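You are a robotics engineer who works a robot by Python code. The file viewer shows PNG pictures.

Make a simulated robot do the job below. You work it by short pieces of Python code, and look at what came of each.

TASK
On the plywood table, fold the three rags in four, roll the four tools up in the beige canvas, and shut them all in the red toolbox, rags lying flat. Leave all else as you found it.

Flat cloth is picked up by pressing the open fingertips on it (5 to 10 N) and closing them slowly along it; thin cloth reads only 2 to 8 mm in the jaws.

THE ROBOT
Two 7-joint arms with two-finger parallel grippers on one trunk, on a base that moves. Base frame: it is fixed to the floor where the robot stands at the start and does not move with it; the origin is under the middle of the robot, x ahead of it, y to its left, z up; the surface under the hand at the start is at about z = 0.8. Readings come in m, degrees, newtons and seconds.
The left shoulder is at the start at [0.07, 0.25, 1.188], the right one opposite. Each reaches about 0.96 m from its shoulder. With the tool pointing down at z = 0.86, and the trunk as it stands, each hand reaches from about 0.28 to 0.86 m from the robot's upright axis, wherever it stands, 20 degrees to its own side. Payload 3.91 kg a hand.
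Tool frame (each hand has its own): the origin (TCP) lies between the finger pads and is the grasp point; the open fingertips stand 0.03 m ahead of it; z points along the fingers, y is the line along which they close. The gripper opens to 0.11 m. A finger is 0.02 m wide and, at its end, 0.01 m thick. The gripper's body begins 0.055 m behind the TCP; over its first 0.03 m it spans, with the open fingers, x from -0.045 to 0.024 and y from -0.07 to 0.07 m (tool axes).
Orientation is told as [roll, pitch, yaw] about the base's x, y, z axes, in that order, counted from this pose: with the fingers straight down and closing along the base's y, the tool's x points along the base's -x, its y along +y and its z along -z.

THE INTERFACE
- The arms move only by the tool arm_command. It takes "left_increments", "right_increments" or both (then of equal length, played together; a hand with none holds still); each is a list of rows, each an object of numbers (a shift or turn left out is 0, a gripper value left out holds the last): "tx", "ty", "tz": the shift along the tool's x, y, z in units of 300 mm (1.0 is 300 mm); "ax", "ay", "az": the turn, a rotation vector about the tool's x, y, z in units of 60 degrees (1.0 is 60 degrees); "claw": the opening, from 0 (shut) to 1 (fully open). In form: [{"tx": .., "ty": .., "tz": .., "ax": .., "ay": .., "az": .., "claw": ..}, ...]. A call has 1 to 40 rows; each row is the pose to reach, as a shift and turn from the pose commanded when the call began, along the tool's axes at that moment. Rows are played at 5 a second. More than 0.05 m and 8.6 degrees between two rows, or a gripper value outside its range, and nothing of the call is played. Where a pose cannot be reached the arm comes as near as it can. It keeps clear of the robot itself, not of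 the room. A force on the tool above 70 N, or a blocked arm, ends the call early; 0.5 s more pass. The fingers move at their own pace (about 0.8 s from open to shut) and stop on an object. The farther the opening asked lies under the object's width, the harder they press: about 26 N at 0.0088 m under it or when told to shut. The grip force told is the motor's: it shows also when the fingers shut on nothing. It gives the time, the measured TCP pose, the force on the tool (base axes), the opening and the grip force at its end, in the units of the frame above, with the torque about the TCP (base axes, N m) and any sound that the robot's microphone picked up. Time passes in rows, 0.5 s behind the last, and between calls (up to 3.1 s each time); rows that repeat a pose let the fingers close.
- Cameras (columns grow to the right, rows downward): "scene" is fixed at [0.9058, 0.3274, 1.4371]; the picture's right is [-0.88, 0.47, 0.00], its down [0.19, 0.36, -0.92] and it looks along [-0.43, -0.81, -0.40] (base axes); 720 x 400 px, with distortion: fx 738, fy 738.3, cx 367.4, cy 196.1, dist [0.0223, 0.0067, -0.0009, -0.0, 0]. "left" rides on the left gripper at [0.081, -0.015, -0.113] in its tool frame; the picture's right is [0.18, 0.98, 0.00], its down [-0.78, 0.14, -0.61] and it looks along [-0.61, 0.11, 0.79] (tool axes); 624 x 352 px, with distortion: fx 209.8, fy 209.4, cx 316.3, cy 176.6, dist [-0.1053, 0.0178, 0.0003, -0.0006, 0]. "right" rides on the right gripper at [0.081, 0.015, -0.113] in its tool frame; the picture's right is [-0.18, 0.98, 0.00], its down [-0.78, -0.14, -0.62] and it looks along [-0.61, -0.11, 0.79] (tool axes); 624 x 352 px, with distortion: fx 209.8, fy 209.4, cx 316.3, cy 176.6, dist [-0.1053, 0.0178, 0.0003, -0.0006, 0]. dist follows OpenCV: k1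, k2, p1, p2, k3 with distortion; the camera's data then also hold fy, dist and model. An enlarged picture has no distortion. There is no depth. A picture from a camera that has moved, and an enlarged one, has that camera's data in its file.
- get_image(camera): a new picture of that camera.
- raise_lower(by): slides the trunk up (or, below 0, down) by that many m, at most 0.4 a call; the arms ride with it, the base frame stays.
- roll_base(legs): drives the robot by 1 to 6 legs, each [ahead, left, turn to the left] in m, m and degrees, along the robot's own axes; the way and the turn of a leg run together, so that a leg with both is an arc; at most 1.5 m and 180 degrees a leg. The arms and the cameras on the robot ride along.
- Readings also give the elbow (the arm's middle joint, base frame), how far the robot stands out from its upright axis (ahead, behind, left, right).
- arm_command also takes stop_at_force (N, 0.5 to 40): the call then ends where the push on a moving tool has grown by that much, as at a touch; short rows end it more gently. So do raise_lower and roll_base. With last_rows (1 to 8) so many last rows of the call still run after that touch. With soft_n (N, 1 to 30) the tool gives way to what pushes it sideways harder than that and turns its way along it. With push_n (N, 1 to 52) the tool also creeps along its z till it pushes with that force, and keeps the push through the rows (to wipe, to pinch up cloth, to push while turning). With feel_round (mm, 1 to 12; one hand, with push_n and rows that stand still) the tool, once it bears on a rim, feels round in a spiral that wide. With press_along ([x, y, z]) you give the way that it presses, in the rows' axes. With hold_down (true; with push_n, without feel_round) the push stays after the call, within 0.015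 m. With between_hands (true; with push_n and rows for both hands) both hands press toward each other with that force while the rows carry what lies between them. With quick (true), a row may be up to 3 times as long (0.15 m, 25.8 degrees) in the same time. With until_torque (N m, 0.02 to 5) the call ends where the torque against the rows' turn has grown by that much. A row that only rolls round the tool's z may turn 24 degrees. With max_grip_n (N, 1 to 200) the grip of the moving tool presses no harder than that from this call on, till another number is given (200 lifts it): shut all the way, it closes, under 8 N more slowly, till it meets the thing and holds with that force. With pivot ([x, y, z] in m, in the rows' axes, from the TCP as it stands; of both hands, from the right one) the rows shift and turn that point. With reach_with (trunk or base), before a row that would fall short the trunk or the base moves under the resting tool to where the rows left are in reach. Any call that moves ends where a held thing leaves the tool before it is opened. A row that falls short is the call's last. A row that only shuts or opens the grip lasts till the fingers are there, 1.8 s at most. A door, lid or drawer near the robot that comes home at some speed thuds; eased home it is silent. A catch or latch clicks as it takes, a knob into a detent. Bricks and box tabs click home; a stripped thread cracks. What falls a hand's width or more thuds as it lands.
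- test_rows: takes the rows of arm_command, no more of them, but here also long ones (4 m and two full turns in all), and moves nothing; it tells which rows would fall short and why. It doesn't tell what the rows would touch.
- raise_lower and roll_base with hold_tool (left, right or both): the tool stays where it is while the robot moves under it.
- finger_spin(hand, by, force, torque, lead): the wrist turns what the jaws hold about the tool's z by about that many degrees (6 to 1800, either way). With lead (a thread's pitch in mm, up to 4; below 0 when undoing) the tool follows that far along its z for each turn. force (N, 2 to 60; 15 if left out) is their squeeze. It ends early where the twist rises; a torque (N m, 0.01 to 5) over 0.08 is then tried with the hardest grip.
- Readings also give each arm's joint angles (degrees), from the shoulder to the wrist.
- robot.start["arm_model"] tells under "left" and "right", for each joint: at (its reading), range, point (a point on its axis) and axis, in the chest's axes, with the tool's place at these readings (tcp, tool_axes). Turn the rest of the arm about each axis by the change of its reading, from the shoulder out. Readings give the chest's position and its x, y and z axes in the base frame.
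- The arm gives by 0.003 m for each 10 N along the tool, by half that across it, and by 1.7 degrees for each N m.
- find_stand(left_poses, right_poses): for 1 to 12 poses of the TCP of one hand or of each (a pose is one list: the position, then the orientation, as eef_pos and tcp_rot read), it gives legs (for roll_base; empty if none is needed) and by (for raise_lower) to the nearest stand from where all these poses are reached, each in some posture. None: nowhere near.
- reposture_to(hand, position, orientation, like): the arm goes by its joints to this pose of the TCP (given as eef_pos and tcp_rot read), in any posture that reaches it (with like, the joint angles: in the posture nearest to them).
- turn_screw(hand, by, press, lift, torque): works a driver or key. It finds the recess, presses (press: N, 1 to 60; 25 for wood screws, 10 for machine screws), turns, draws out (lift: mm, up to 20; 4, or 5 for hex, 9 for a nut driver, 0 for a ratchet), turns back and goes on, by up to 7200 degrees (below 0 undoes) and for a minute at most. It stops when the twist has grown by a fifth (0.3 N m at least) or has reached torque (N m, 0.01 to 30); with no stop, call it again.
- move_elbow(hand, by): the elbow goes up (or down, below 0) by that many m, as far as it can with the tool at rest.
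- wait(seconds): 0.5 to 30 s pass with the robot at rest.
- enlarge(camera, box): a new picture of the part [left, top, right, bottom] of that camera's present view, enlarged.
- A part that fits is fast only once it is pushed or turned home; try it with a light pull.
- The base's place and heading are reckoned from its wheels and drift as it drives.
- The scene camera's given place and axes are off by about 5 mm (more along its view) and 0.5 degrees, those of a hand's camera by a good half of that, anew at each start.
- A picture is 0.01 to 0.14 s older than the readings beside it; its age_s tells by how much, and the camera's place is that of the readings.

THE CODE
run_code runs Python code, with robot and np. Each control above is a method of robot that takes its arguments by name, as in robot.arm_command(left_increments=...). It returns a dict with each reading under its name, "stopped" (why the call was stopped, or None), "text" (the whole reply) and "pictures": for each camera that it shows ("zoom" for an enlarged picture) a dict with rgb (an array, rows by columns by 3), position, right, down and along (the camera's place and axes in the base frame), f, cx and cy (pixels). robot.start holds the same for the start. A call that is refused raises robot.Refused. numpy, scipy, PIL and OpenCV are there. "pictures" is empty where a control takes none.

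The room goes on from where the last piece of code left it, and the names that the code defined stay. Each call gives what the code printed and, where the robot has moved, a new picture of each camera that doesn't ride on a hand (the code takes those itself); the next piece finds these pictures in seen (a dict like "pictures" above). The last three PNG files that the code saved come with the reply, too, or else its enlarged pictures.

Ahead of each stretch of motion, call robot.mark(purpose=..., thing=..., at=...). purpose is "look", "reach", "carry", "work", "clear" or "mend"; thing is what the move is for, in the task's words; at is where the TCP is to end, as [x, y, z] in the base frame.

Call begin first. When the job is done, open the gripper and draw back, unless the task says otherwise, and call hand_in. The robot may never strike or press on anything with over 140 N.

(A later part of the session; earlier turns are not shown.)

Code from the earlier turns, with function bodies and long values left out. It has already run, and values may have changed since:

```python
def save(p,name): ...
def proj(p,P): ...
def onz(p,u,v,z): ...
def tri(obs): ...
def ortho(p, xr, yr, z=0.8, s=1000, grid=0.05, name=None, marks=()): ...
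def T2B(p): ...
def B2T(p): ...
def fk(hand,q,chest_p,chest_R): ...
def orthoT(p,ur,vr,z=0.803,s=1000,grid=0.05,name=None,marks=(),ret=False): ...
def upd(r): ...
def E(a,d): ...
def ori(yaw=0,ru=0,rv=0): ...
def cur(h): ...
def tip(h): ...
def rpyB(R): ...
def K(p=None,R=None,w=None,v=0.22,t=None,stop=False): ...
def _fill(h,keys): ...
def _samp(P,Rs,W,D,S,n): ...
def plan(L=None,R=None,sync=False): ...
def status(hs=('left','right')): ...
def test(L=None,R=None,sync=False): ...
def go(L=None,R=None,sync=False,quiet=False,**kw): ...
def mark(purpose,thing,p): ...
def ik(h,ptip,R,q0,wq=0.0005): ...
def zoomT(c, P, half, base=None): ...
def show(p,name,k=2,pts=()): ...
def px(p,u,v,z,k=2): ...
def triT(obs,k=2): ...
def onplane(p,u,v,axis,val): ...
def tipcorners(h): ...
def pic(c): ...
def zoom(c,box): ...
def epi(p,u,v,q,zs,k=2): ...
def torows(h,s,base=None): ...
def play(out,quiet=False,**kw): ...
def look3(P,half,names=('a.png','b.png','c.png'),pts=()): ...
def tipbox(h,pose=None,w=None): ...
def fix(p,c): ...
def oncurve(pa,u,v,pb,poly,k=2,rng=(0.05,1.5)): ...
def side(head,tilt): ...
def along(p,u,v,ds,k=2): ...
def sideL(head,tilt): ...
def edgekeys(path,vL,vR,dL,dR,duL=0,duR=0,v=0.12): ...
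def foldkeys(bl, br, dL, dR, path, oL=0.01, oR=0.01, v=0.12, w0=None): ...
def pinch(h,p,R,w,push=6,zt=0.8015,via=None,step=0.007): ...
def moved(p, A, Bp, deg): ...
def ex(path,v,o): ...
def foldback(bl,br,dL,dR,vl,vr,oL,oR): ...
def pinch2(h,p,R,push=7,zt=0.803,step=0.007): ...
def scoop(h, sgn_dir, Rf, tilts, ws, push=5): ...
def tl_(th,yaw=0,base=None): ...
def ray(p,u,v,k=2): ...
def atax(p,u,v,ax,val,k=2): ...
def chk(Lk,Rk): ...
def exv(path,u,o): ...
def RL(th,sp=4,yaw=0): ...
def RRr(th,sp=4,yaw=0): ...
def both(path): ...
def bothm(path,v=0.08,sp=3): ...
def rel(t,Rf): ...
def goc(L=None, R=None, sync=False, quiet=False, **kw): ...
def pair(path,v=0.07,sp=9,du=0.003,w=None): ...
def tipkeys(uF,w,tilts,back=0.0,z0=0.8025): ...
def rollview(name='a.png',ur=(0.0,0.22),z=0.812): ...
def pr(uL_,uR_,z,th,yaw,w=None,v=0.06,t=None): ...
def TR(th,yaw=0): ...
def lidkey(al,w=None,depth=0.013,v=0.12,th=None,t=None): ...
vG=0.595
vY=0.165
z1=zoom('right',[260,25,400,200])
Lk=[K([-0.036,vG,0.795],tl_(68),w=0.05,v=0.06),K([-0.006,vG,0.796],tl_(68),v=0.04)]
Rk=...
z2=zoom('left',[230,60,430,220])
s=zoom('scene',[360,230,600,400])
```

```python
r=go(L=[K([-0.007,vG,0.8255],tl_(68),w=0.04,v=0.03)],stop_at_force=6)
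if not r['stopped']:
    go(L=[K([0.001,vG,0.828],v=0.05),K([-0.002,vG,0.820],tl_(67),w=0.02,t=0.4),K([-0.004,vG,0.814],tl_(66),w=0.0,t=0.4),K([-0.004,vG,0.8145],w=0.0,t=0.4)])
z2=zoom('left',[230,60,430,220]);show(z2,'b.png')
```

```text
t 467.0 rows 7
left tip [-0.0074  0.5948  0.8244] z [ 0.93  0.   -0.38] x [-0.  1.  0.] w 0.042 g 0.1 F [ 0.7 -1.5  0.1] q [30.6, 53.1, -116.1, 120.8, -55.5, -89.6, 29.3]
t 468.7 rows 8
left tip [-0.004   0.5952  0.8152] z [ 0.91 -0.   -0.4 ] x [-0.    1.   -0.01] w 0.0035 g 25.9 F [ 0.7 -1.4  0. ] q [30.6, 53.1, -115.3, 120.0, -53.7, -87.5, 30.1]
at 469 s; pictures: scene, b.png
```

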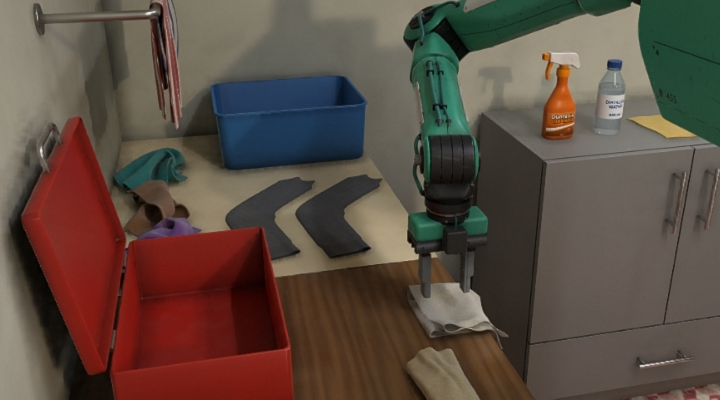

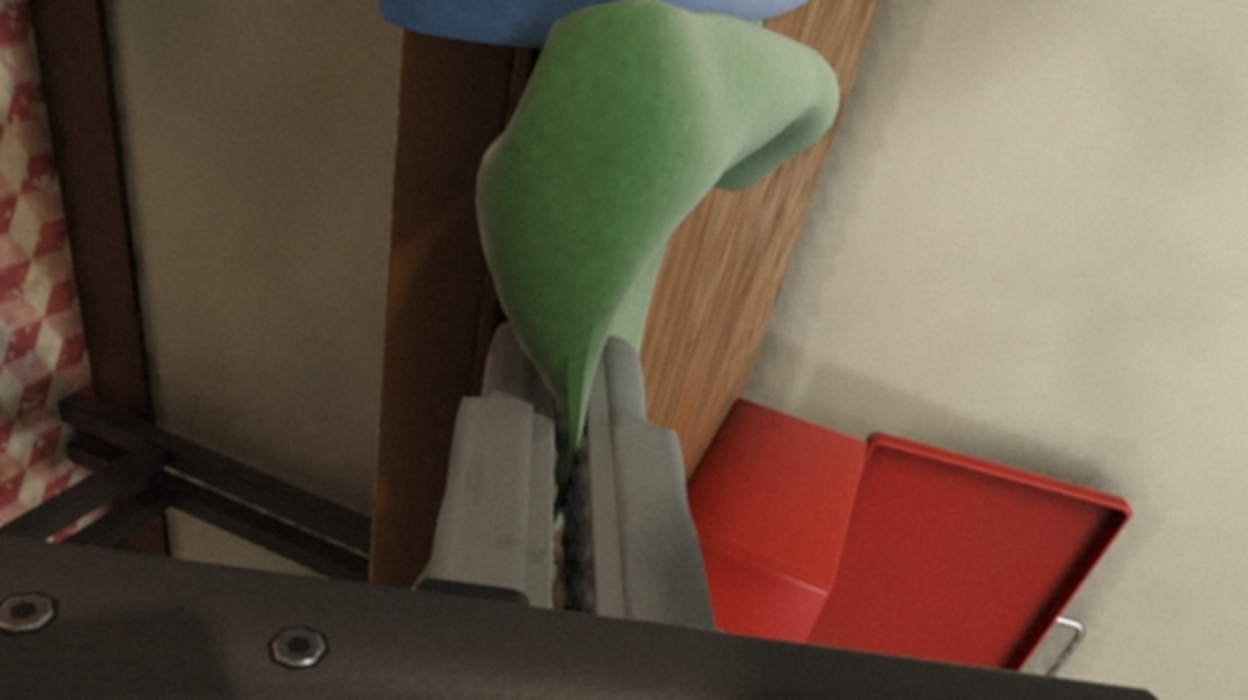

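```python
vB=0.272
Lk=[K([0.015,0.588,0.865],tl_(62),v=0.14),K([0.075,0.56,0.95],tl_(52),v=0.2),K([0.19,0.45,1.03],tl_(44),v=0.22),K([0.33,0.32,1.05],tl_(37),v=0.22),K([0.425,vB,1.02],tl_(32),v=0.16)]
test(L=Lk)
test(L=Lk+[K([0.455,vB,0.905],tl_(30)),K([0.40,vB,0.84],tl_(10))])
```

```text
21 rows: every row is in reach
28 rows: every row is in reach
at 470 s; pictures: scene
```

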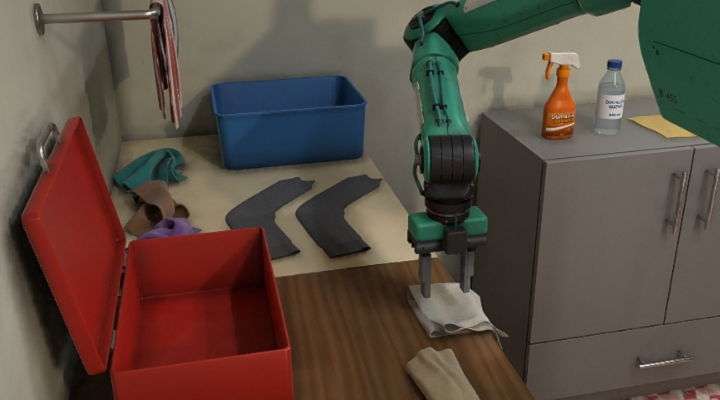

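```python
mark('carry','green rag',[0.40,vB,0.84])
go(L=Lk)
s=zoom('scene',[0,100,420,400]);show(s,'a.png');l=pic('left');show(l,'b.png',pts=[(0.316,0.356,0.907),(0.515,0.356,0.907),(0.515,0.356,0.804),(0.316,0.356,0.804),(0.515,0.023,0.907),(0.316,0.023,0.907)])
r_=pic('right');show(r_,'c.png')
```

```text
t 474.9 rows 21
left tip [0.4241 0.2695 1.0189] z [ 0.53  0.01 -0.85] x [-0.    1.    0.01] w 0.0035 g 25.7 F [ 0.2 -0.7  0.1] q [73.3, 0.9, -79.6, 63.2, 41.6, -76.2, -25.7]
at 475 s; pictures: scene, a.png, b.png, c.png
```

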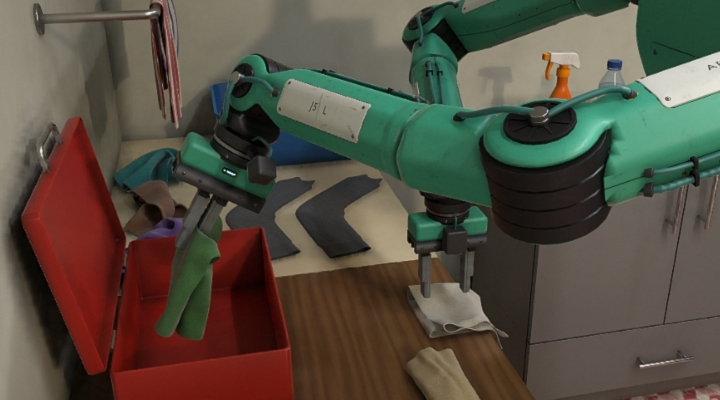

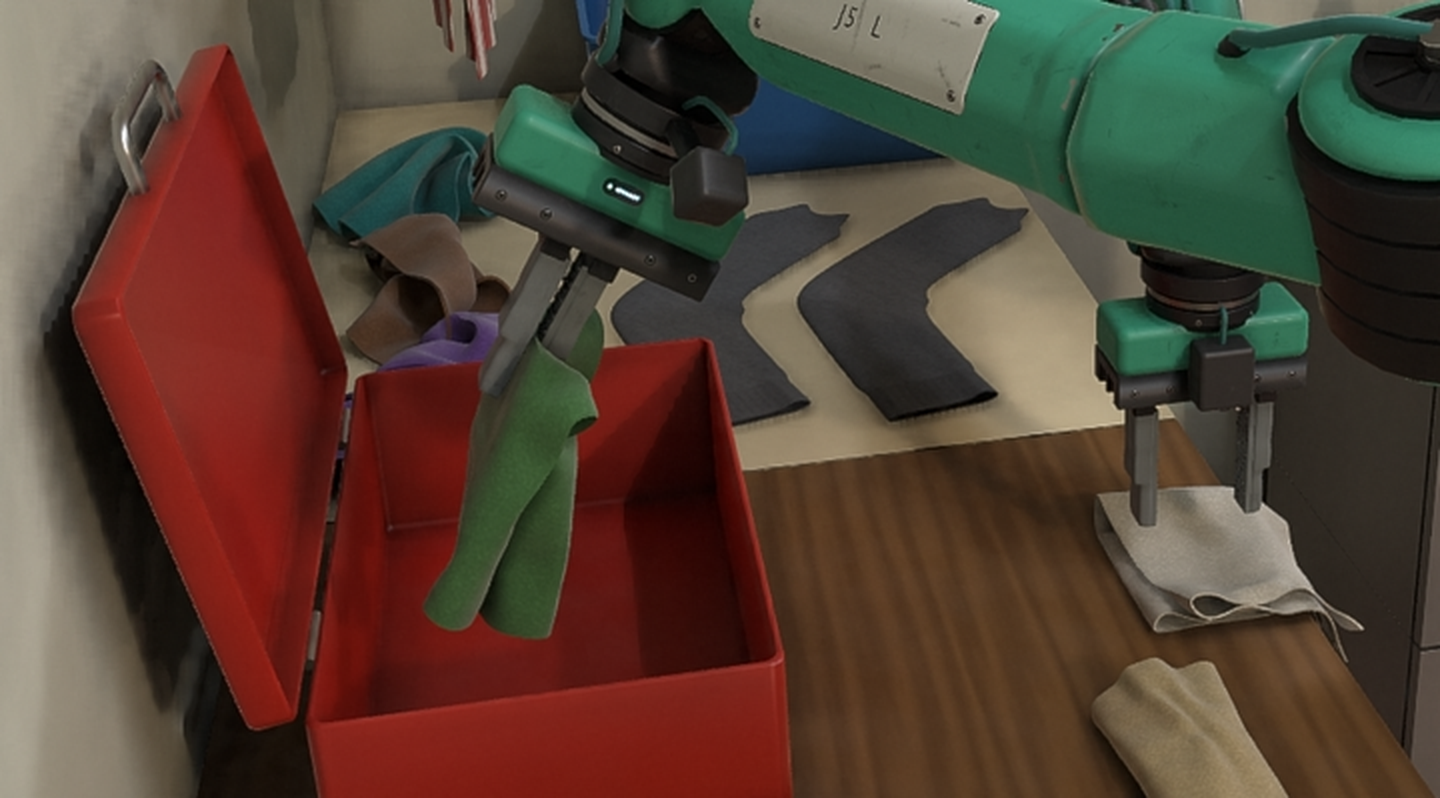

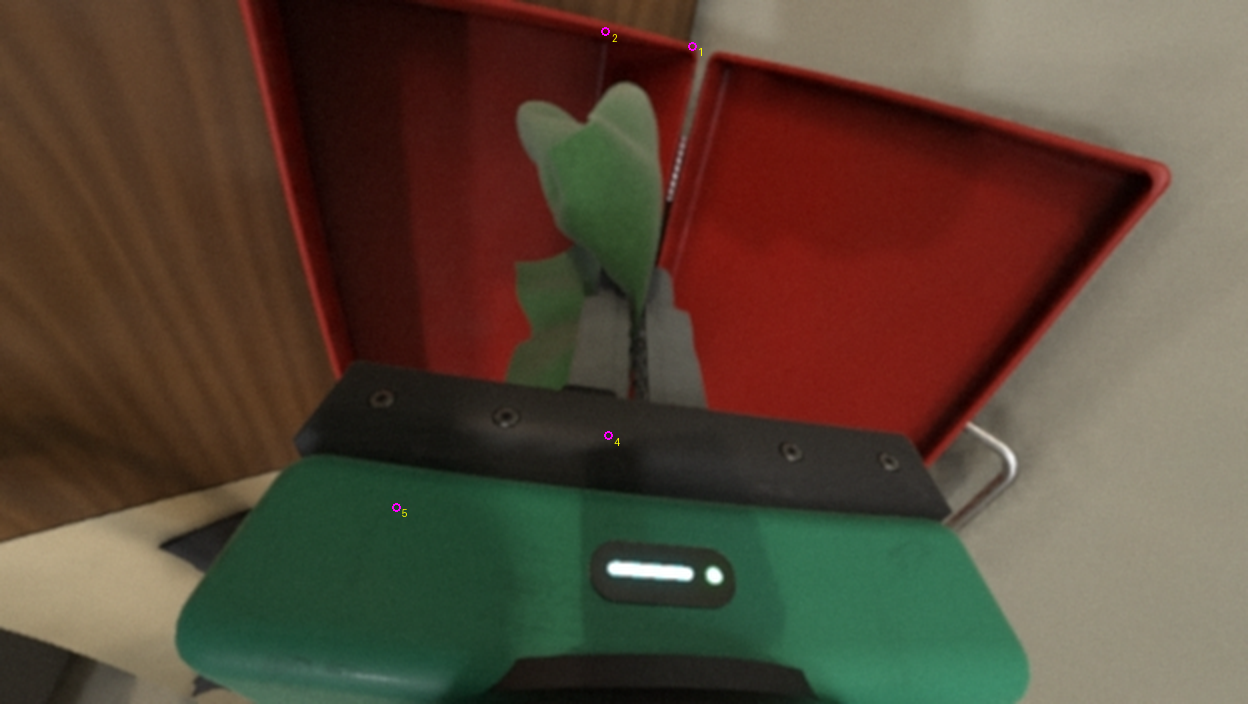

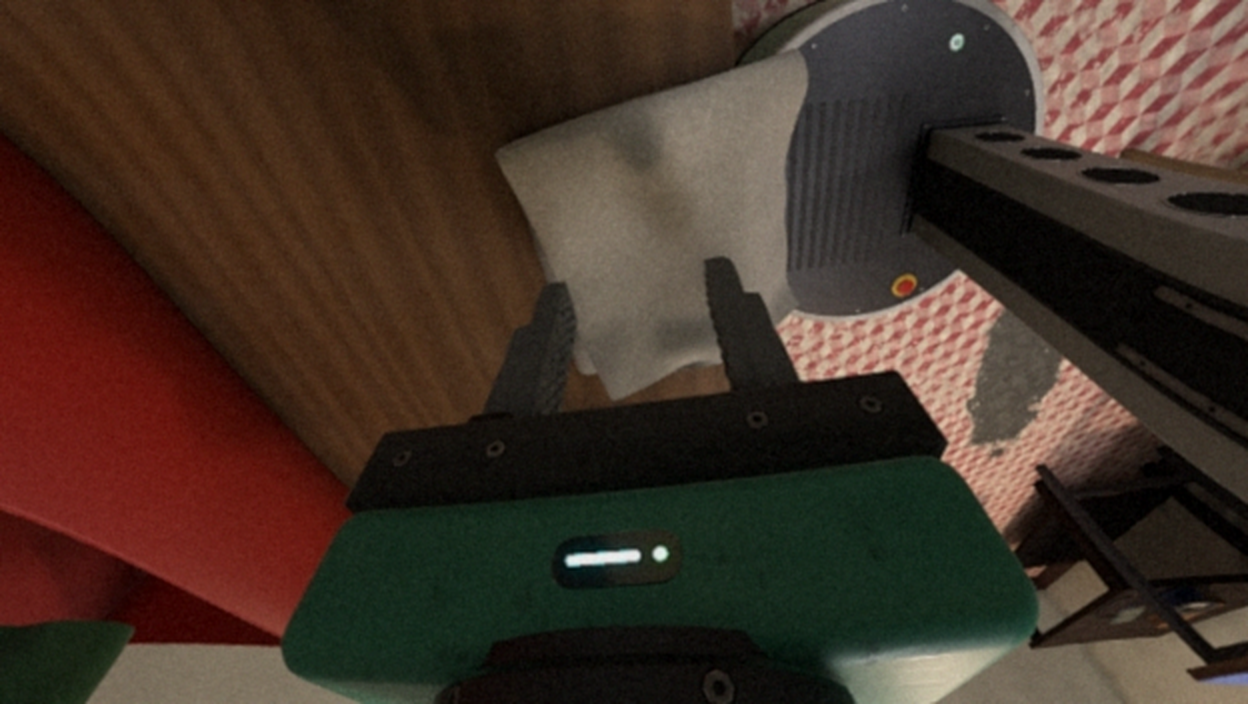

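```python
print('upper tube',triT([(s,448,628),(l,625,88)]))
print('lower tube',triT([(s,520,636),(l,535,106)]))
for q in [(515,262),(530,325),(507,380)]: print('free edge',q,[atax(l,*q,2,z) for z in(0.912,0.92)])
print('rim front inner',atax(l,270,50,2,0.907),atax(l,345,340,2,0.907),'outer',atax(l,252,50,2,0.907))
print('rim back',atax(l,690,60,2,0.907),atax(l,668,190,2,0.907),'floor back',atax(l,603,70,2,0.804))
print('rim left',atax(l,560,15,2,0.907),atax(l,560,27,2,0.907))
z1=pic('right');print(z1['rgb'].shape)
```

```text
upper tube (array([0.4597, 0.331 , 0.9288]), [[-1.8, -0.9], [-1.6, -0.9]])
lower tube (array([0.4265, 0.3142, 0.9062]), [[2.2, 0.8], [2.1, 0.7]])
free edge (515, 262) [array([0.4142, 0.23  , 0.912 ]), array([0.4113, 0.2343, 0.92  ])]
free edge (530, 325) [array([0.4255, 0.1818, 0.912 ]), array([0.4222, 0.1878, 0.92  ])]
free edge (507, 380) [array([0.4094, 0.1368, 0.912 ]), array([0.4067, 0.1444, 0.92  ])]
rim front inner [0.3156 0.3298 0.907 ] [0.317  0.1915 0.907 ] outer [0.3098 0.3293 0.907 ]
rim back [0.516  0.3488 0.907 ] [0.5215 0.2708 0.907 ] floor back [0.5174 0.3302 0.804 ]
rim left [0.4333 0.3564 0.907 ] [0.4339 0.3514 0.907 ]
(352, 624, 3)
at 475 s; pictures: none, as the robot has not moved
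```

```python
vB=0.270
Lk=[K([0.448,vB,0.968],tl_(38),v=0.12),K([0.476,vB,0.924],tl_(42),v=0.1),K([0.474,vB,0.904],tl_(40),v=0.07),K([0.455,vB,0.878],tl_(32),v=0.07),K([0.431,vB,0.855],tl_(22),v=0.07),K([0.412,vB,0.84],tl_(12),v=0.06)]
test(L=Lk)
go(L=Lk)
s=zoom('scene',[60,200,340,400]);show(s,'a.png');l=pic('left');show(l,'b.png')
```

```text
17 rows: every row is in reach
t 479.4 rows 17
left tip [0.4152 0.2686 0.8388] z [ 0.21 -0.   -0.98] x [ 0.  1. -0.] w 0.0035 g 26.6 F [0.4 0.1 0. ] q [65.7, -18.1, -73.3, 15.0, 53.0, -63.8, -53.1]
at 479 s; pictures: scene, a.png, b.png
```

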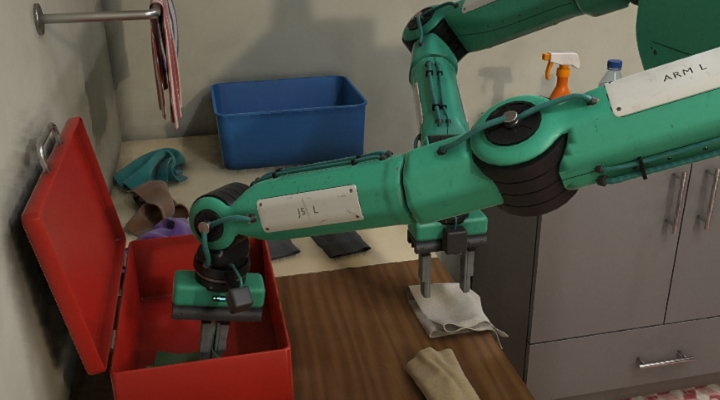

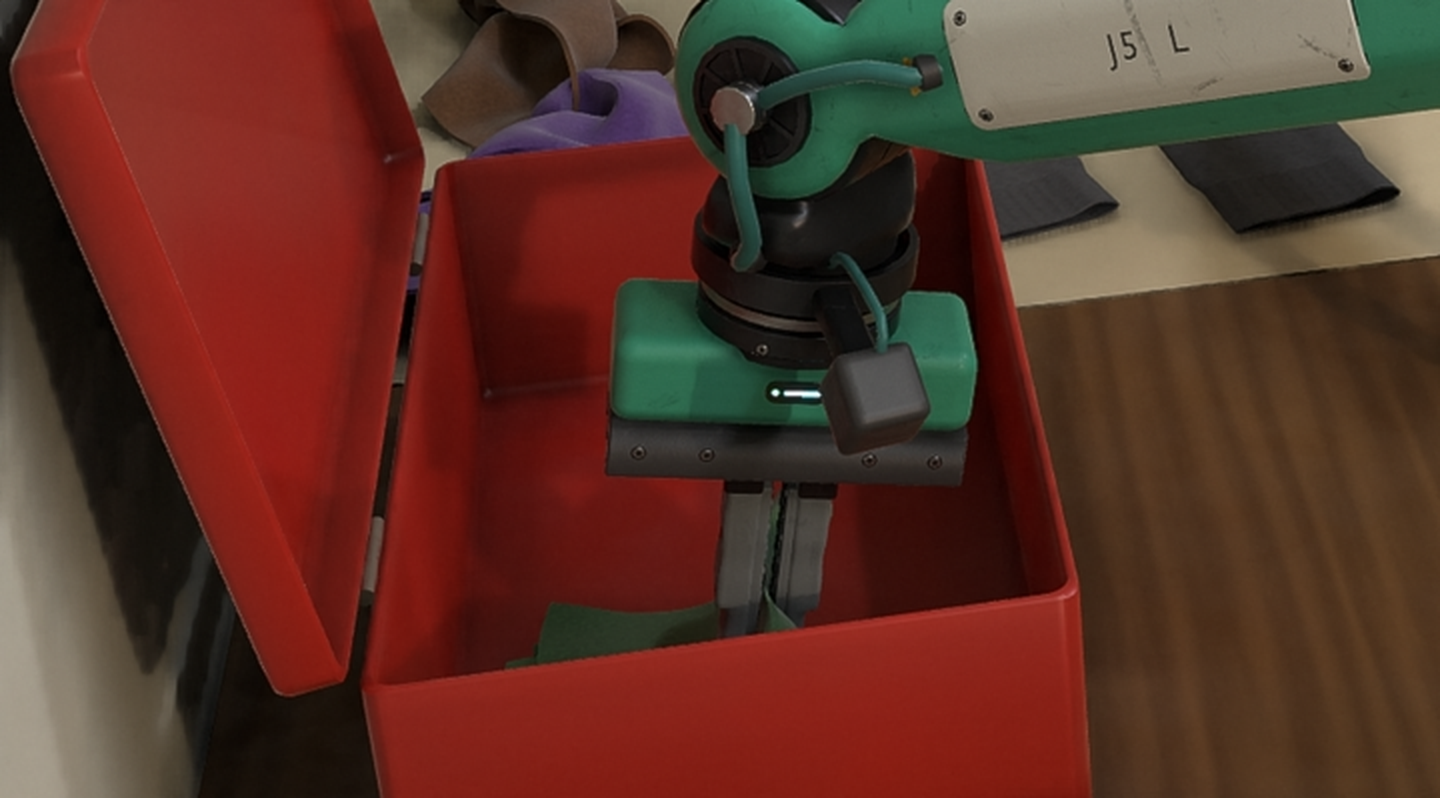

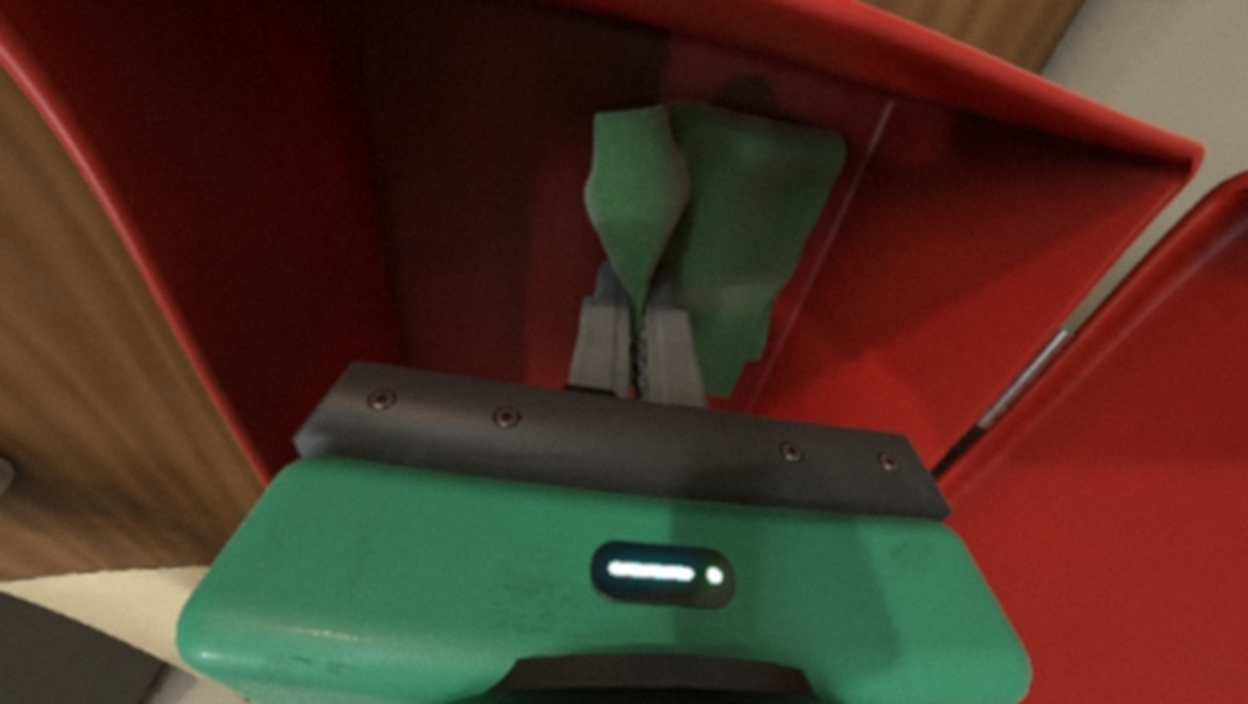

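```python
mark('clear','green rag',[0.35,0.285,0.965])
Lk=[K([0.408,vB,0.845],tl_(15),w=0.022,t=0.4),K([0.398,vB,0.856],tl_(19),w=0.04,t=0.4),K([0.382,vB,0.885],tl_(23),w=0.045,v=0.08),K([0.35,0.285,0.965],tl_(24),w=0.05,v=0.16)]
go(L=Lk)
s=zoom('scene',[60,200,340,400]);show(s,'a.png');l=pic('left');show(l,'b.png')
```

```text
t 482.9 rows 11
left tip [0.3474 0.287  0.9667] z [ 0.41 -0.   -0.91] x [ 0.  1. -0.] w 0.0483 g 0.1 F [ 0.4 -0.2  0.2] q [67.5, 6.4, -79.5, 75.5, 44.0, -82.1, -21.5]
at 483 s; pictures: scene, a.png, b.png
```

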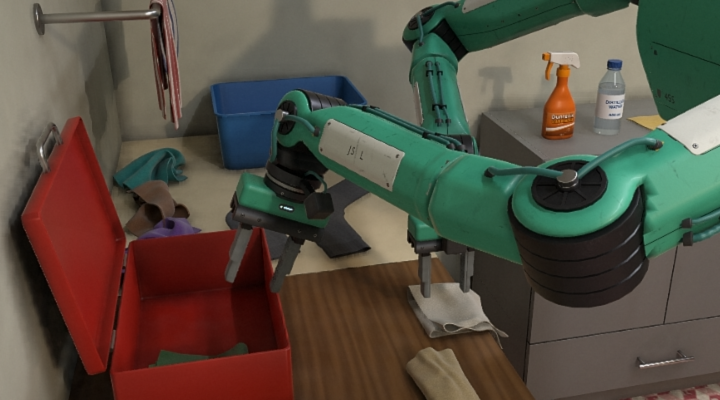

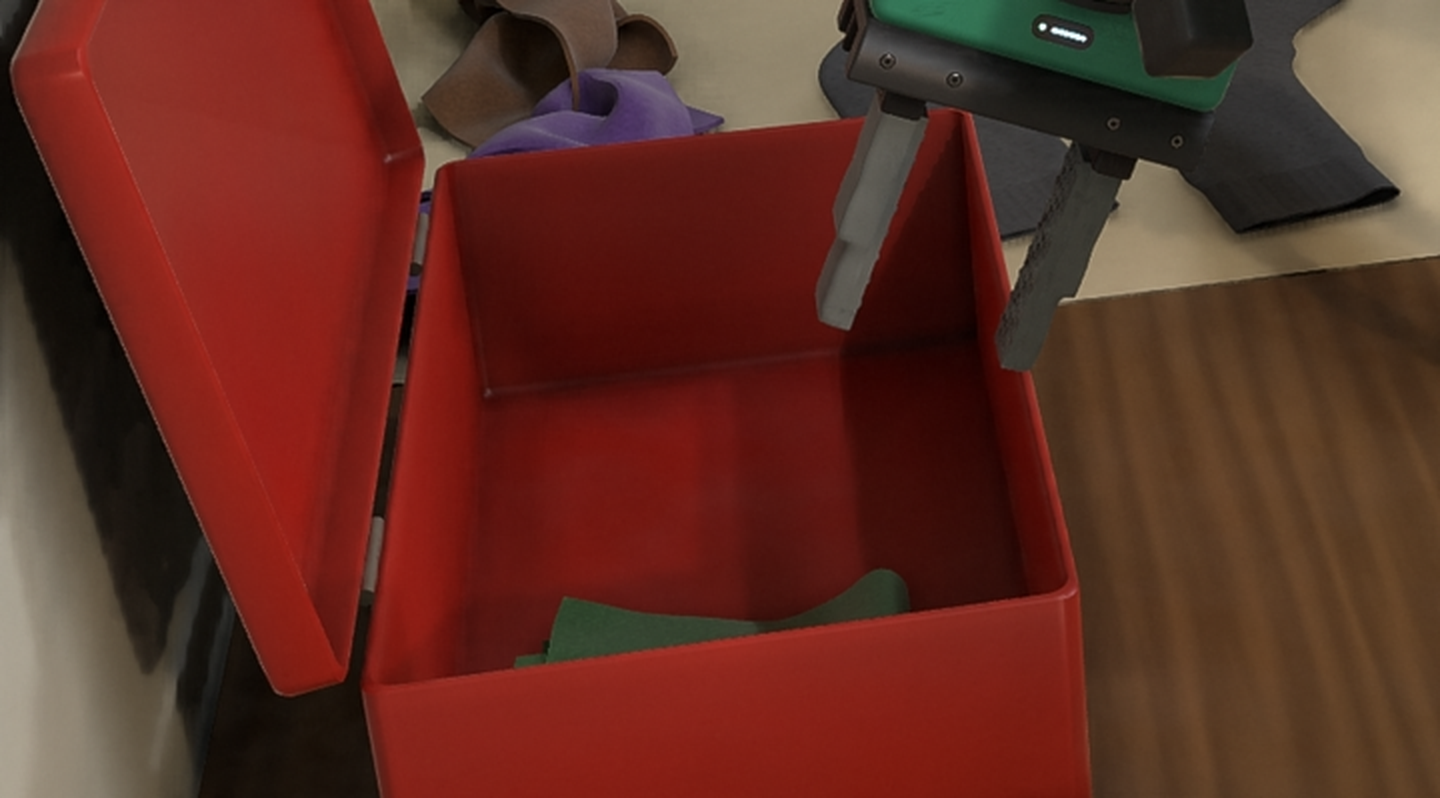

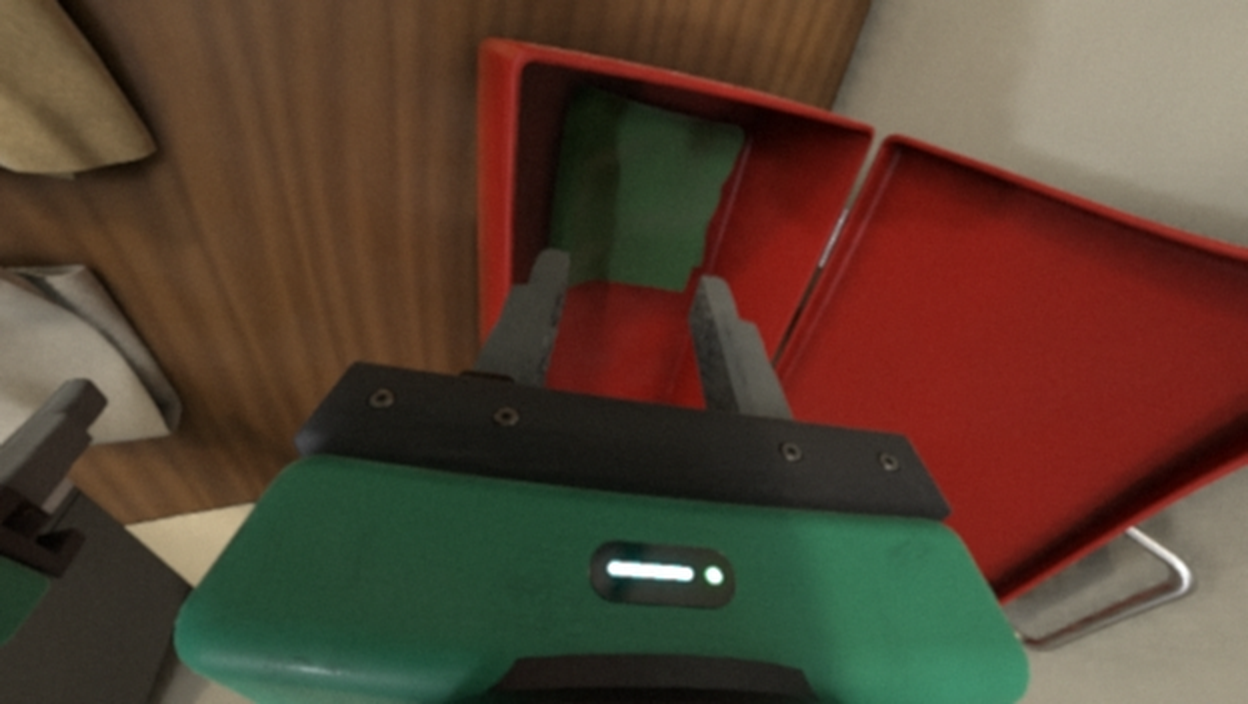

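```python
zg=zoom('left',[250,20,400,170]);show(zg,'a.png')
for q in [(590,88),(745,128),(700,265),(685,292),(565,285),(552,240)]: print(q,atax(l,*q,2,0.815))
vU=0.715
Lk=[K([0.22,0.42,0.97],tl_(22),v=0.25),K([0.07,0.63,0.91],tl_(22),v=0.25),K([-0.030,vU-0.004,0.866],tl_(30),w=0.05,v=0.2),K([-0.056,vU,0.83],tl_(54)),K([-0.062,vU,0.80],tl_(66),w=0.05)]
test(L=Lk)
```

```text
(590, 88) [0.3739 0.3392 0.815 ]
(745, 128) [0.4985 0.3297 0.815 ]
(700, 265) [0.4949 0.2134 0.815 ]
(685, 292) [0.4873 0.1857 0.815 ]
(565, 285) [0.3716 0.1998 0.815 ]
(552, 240) [0.3584 0.2382 0.815 ]
22 rows: every row is in reach
at 483 s; pictures: scene, a.png
```

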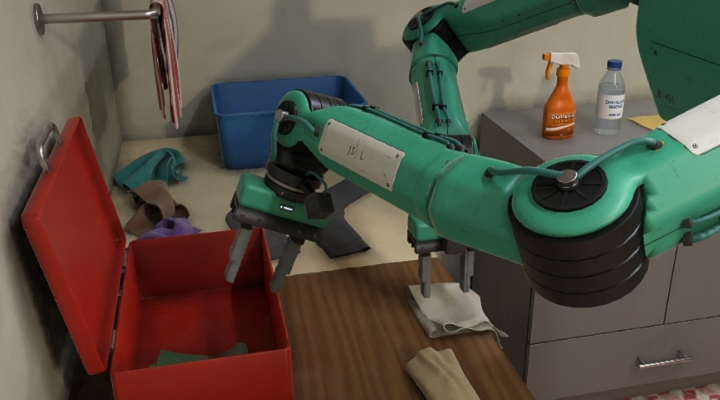

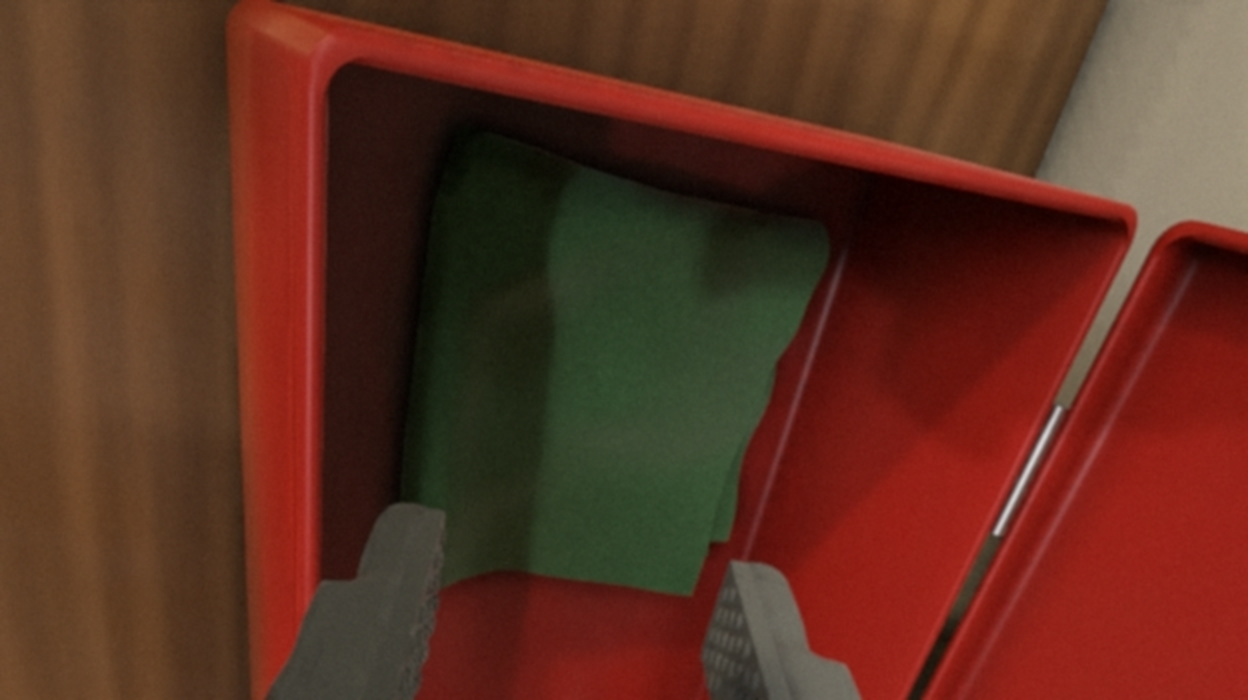

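```python
mark('reach','blue rag',[-0.0055,vU,0.797])
go(L=Lk)
z2=zoom('left',[250,30,430,220]);show(z2,'b.png',pts=[(-0.008,vU,0.7995),(-0.008,vU,0.7775),(-0.042,vU,0.79),(-0.042,vU,0.815)])
l=pic('left');show(l,'a.png')
```

```text
t 488.4 rows 22
left tip [-0.0626  0.7155  0.802 ] z [ 0.91  0.   -0.41] x [0. 1. 0.] w 0.0483 g 0.1 F [ 1.  -1.4  0. ] q [12.6, 69.3, -103.0, 116.1, -68.7, -77.0, 42.1]
at 488 s; pictures: scene, b.png, a.png
```

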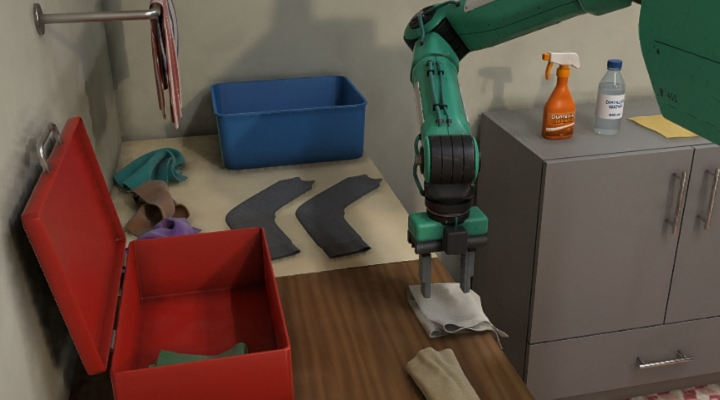

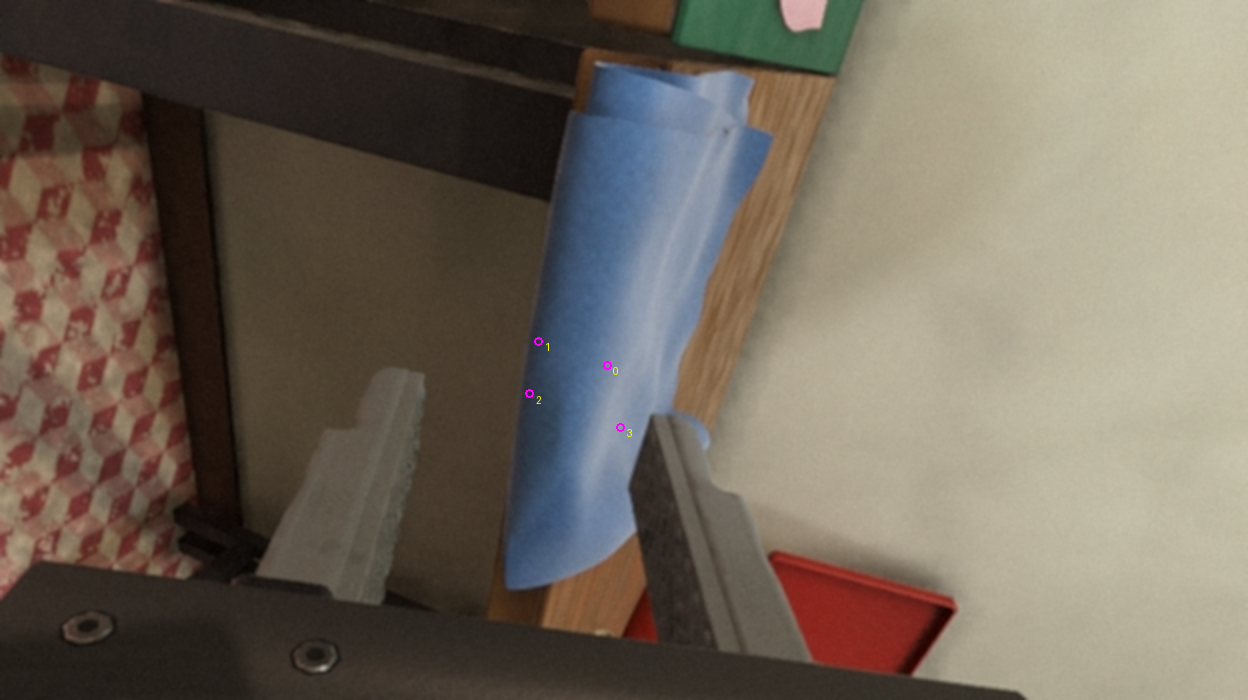

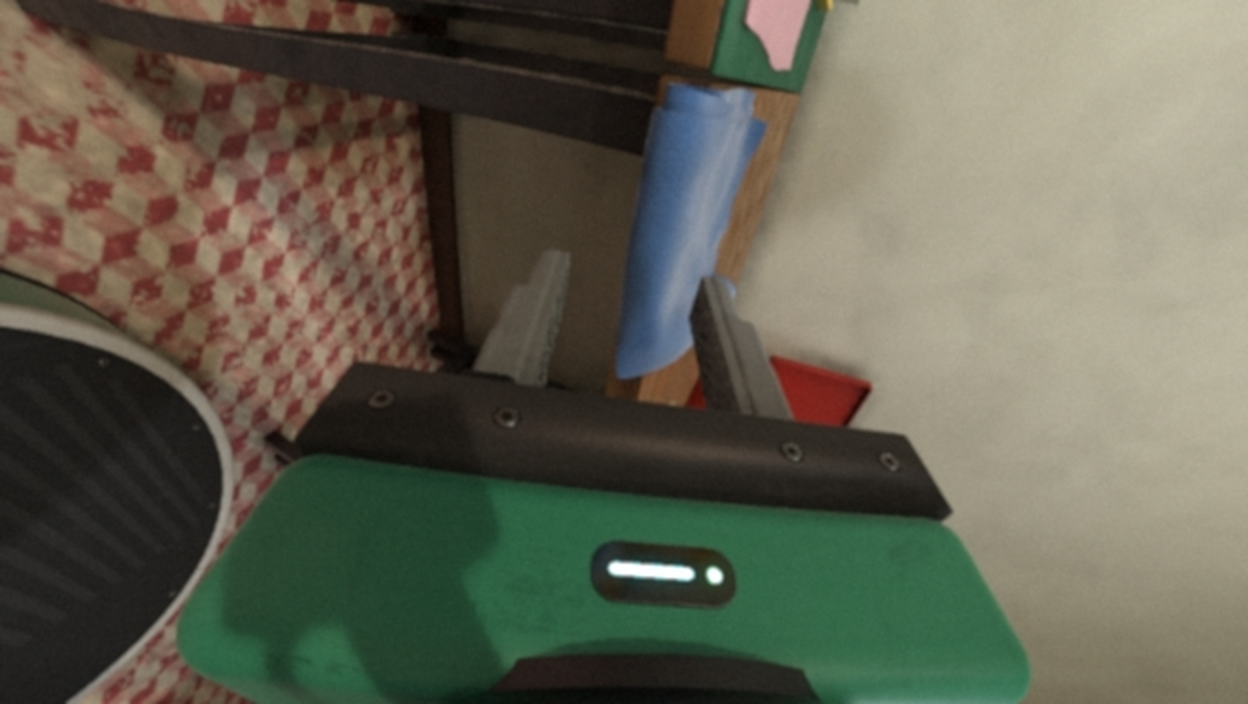

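```python
for q in [(570,112),(545,250),(522,390),(506,580)]: print('low',q,[atax(z2,*q,0,u) for u in(-0.042,-0.032)])
for q in [(690,200),(650,330),(610,420),(590,500)]: print('ridge',q,[atax(z2,*q,0,u) for u in(-0.025,-0.01)])
for q in [(770,135),(735,215),(700,320),(675,400),(635,530)]: print('sil',q,[atax(z2,*q,0,u) for u in(0.0,0.04,0.08)])
print('under',atax(z2,578,60,2,0.7775),atax(z2,490,605,2,0.7775),'top',atax(z2,545,605,2,0.7995))
print(atax(z2,597,64,0,-0.035),atax(z2,510,588,0,-0.04))
```

```text
low (570, 112) [array([-0.042 ,  0.777 ,  0.7872]), array([-0.032 ,  0.7759,  0.7834])]
low (545, 250) [array([-0.042 ,  0.7498,  0.7872]), array([-0.032 ,  0.7469,  0.7835])]
low (522, 390) [array([-0.042 ,  0.7152,  0.7879]), array([-0.032 ,  0.7102,  0.7842])]
low (506, 580) [array([-0.042 ,  0.6537,  0.7939]), array([-0.032 ,  0.6449,  0.7906])]
ridge (690, 200) [array([-0.025 ,  0.7647,  0.8128]), array([-0.01  ,  0.7621,  0.8099])]
ridge (650, 330) [array([-0.025 ,  0.7342,  0.8122]), array([-0.01  ,  0.7291,  0.8092])]
ridge (610, 420) [array([-0.025 ,  0.7074,  0.8084]), array([-0.01  ,  0.6999,  0.8051])]
ridge (590, 500) [array([-0.025 ,  0.6808,  0.8089]), array([-0.01  ,  0.6711,  0.8057])]
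sil (770, 135) [array([0.    , 0.7783, 0.8221]), array([0.04  , 0.7751, 0.8172]), array([0.08  , 0.7719, 0.8124])]
sil (735, 215) [array([0.    , 0.7599, 0.8201]), array([0.04  , 0.7531, 0.8149]), array([0.08  , 0.7462, 0.8096])]
sil (700, 320) [array([0.    , 0.7326, 0.82  ]), array([0.04  , 0.7202, 0.8147]), array([0.08  , 0.7079, 0.8094])]
sil (675, 400) [array([0.    , 0.7083, 0.8203]), array([0.04  , 0.6911, 0.8151]), array([0.08  , 0.6739, 0.8099])]
sil (635, 530) [array([0.    , 0.6602, 0.8212]), array([0.04  , 0.6334, 0.8162]), array([0.08  , 0.6066, 0.8112])]
under [-0.017   0.7845  0.7775] [-0.0055  0.6061  0.7775] top [-0.0082  0.6202  0.7995]
[-0.035   0.7856  0.7885] [-0.04    0.6496  0.7951]
at 488 s; pictures: none, as the robot has not moved
```

```python
vU=0.717
go(L=[K([-0.038,vU,0.798],tl_(68),w=0.056,v=0.06),K([-0.007,vU,0.798],tl_(68),v=0.045)],quiet=True)
r=go(L=[K([-0.009,vU,0.8255],tl_(68),w=0.04,v=0.03)],stop_at_force=6)
if not r['stopped']:
    go(L=[K([0.000,vU,0.828],v=0.05),K([-0.003,vU,0.820],tl_(67),w=0.02,t=0.4),K([-0.005,vU,0.814],tl_(66),w=0.0,t=0.4),K([-0.005,vU,0.8145],w=0.0,t=0.4)])
z2=zoom('left',[210,20,450,220]);show(z2,'b.png')
```

```text
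t 491.8 rows 6
left tip [-0.0088  0.7172  0.8253] z [ 0.93 -0.   -0.37] x [ 0.  1. -0.] w 0.0403 g 0.0 F [ 1.  -1.5 -0.3] q [16.1, 71.1, -98.8, 117.9, -65.6, -72.3, 40.5]
t 493.5 rows 8
left tip [-0.0054  0.7173  0.8145] z [ 0.92  0.   -0.4 ] x [-0.    1.    0.01] w 0.0037 g 26.0 F [ 0.9 -1.3  0. ] q [18.3, 70.5, -100.5, 117.2, -63.4, -71.4, 39.8]
at 494 s; pictures: scene, b.png
```

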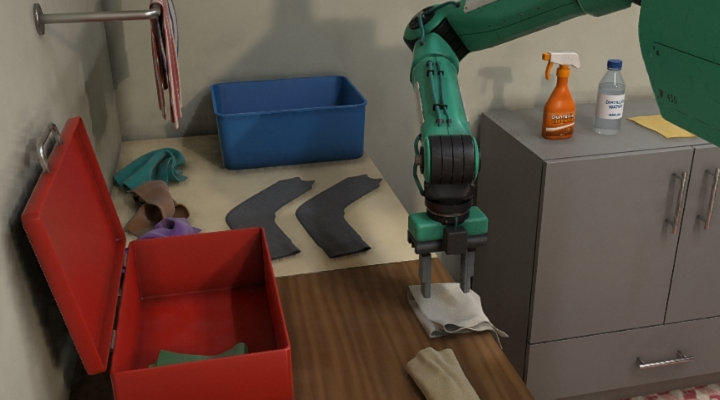

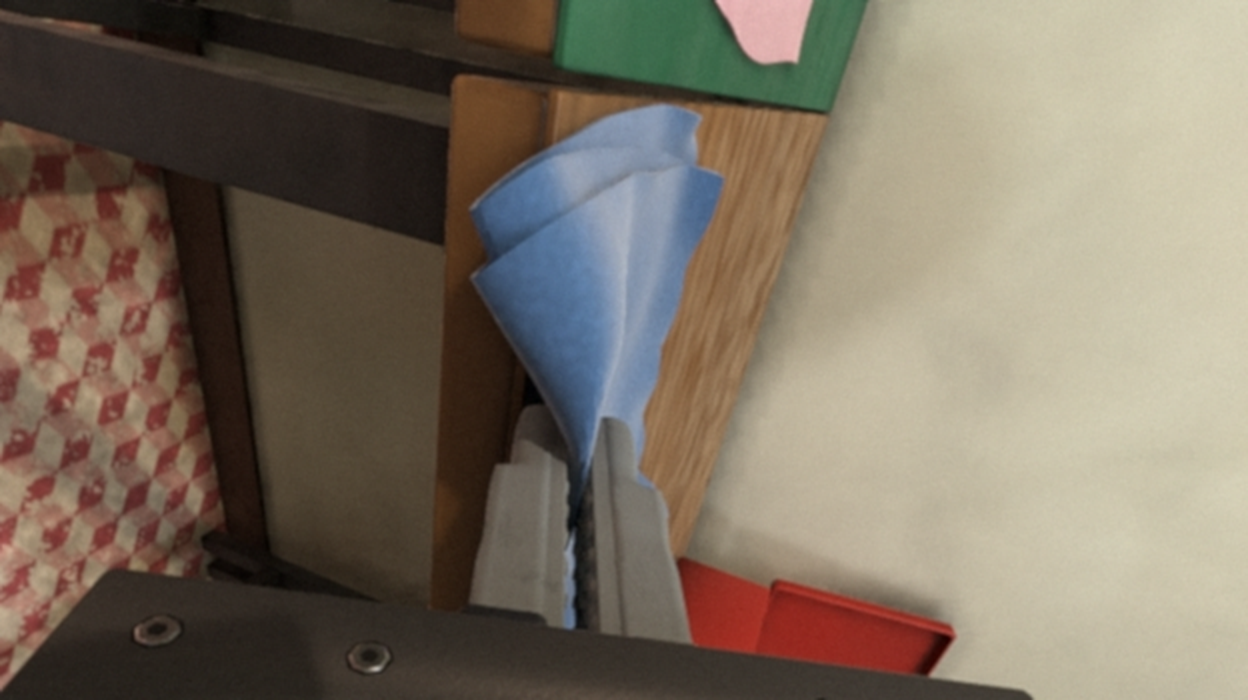

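```python
vB=0.268
mark('carry','blue rag',[0.412,vB,0.85])
Lk=[K([0.015,0.712,0.865],tl_(62),v=0.14),K([0.075,0.675,0.95],tl_(52),v=0.2),K([0.19,0.52,1.03],tl_(44),v=0.25),K([0.33,0.335,1.05],tl_(38),v=0.25),K([0.425,vB+0.002,1.02],tl_(35),v=0.16)]
test(L=Lk)
go(L=Lk)
s=zoom('scene',[0,100,420,400]);show(s,'a.png');l=pic('left');show(l,'b.png')
```

```text
22 rows: every row is in reach
t 499.1 rows 22
left tip [0.4259 0.2706 1.0192] z [ 0.57 -0.   -0.82] x [ 0.  1. -0.] w 0.0037 g 26.4 F [ 0.4 -0.6  0. ] q [70.2, 1.3, -75.7, 65.1, 35.2, -76.7, -26.3]
at 500 s; pictures: scene, a.png, b.png
```

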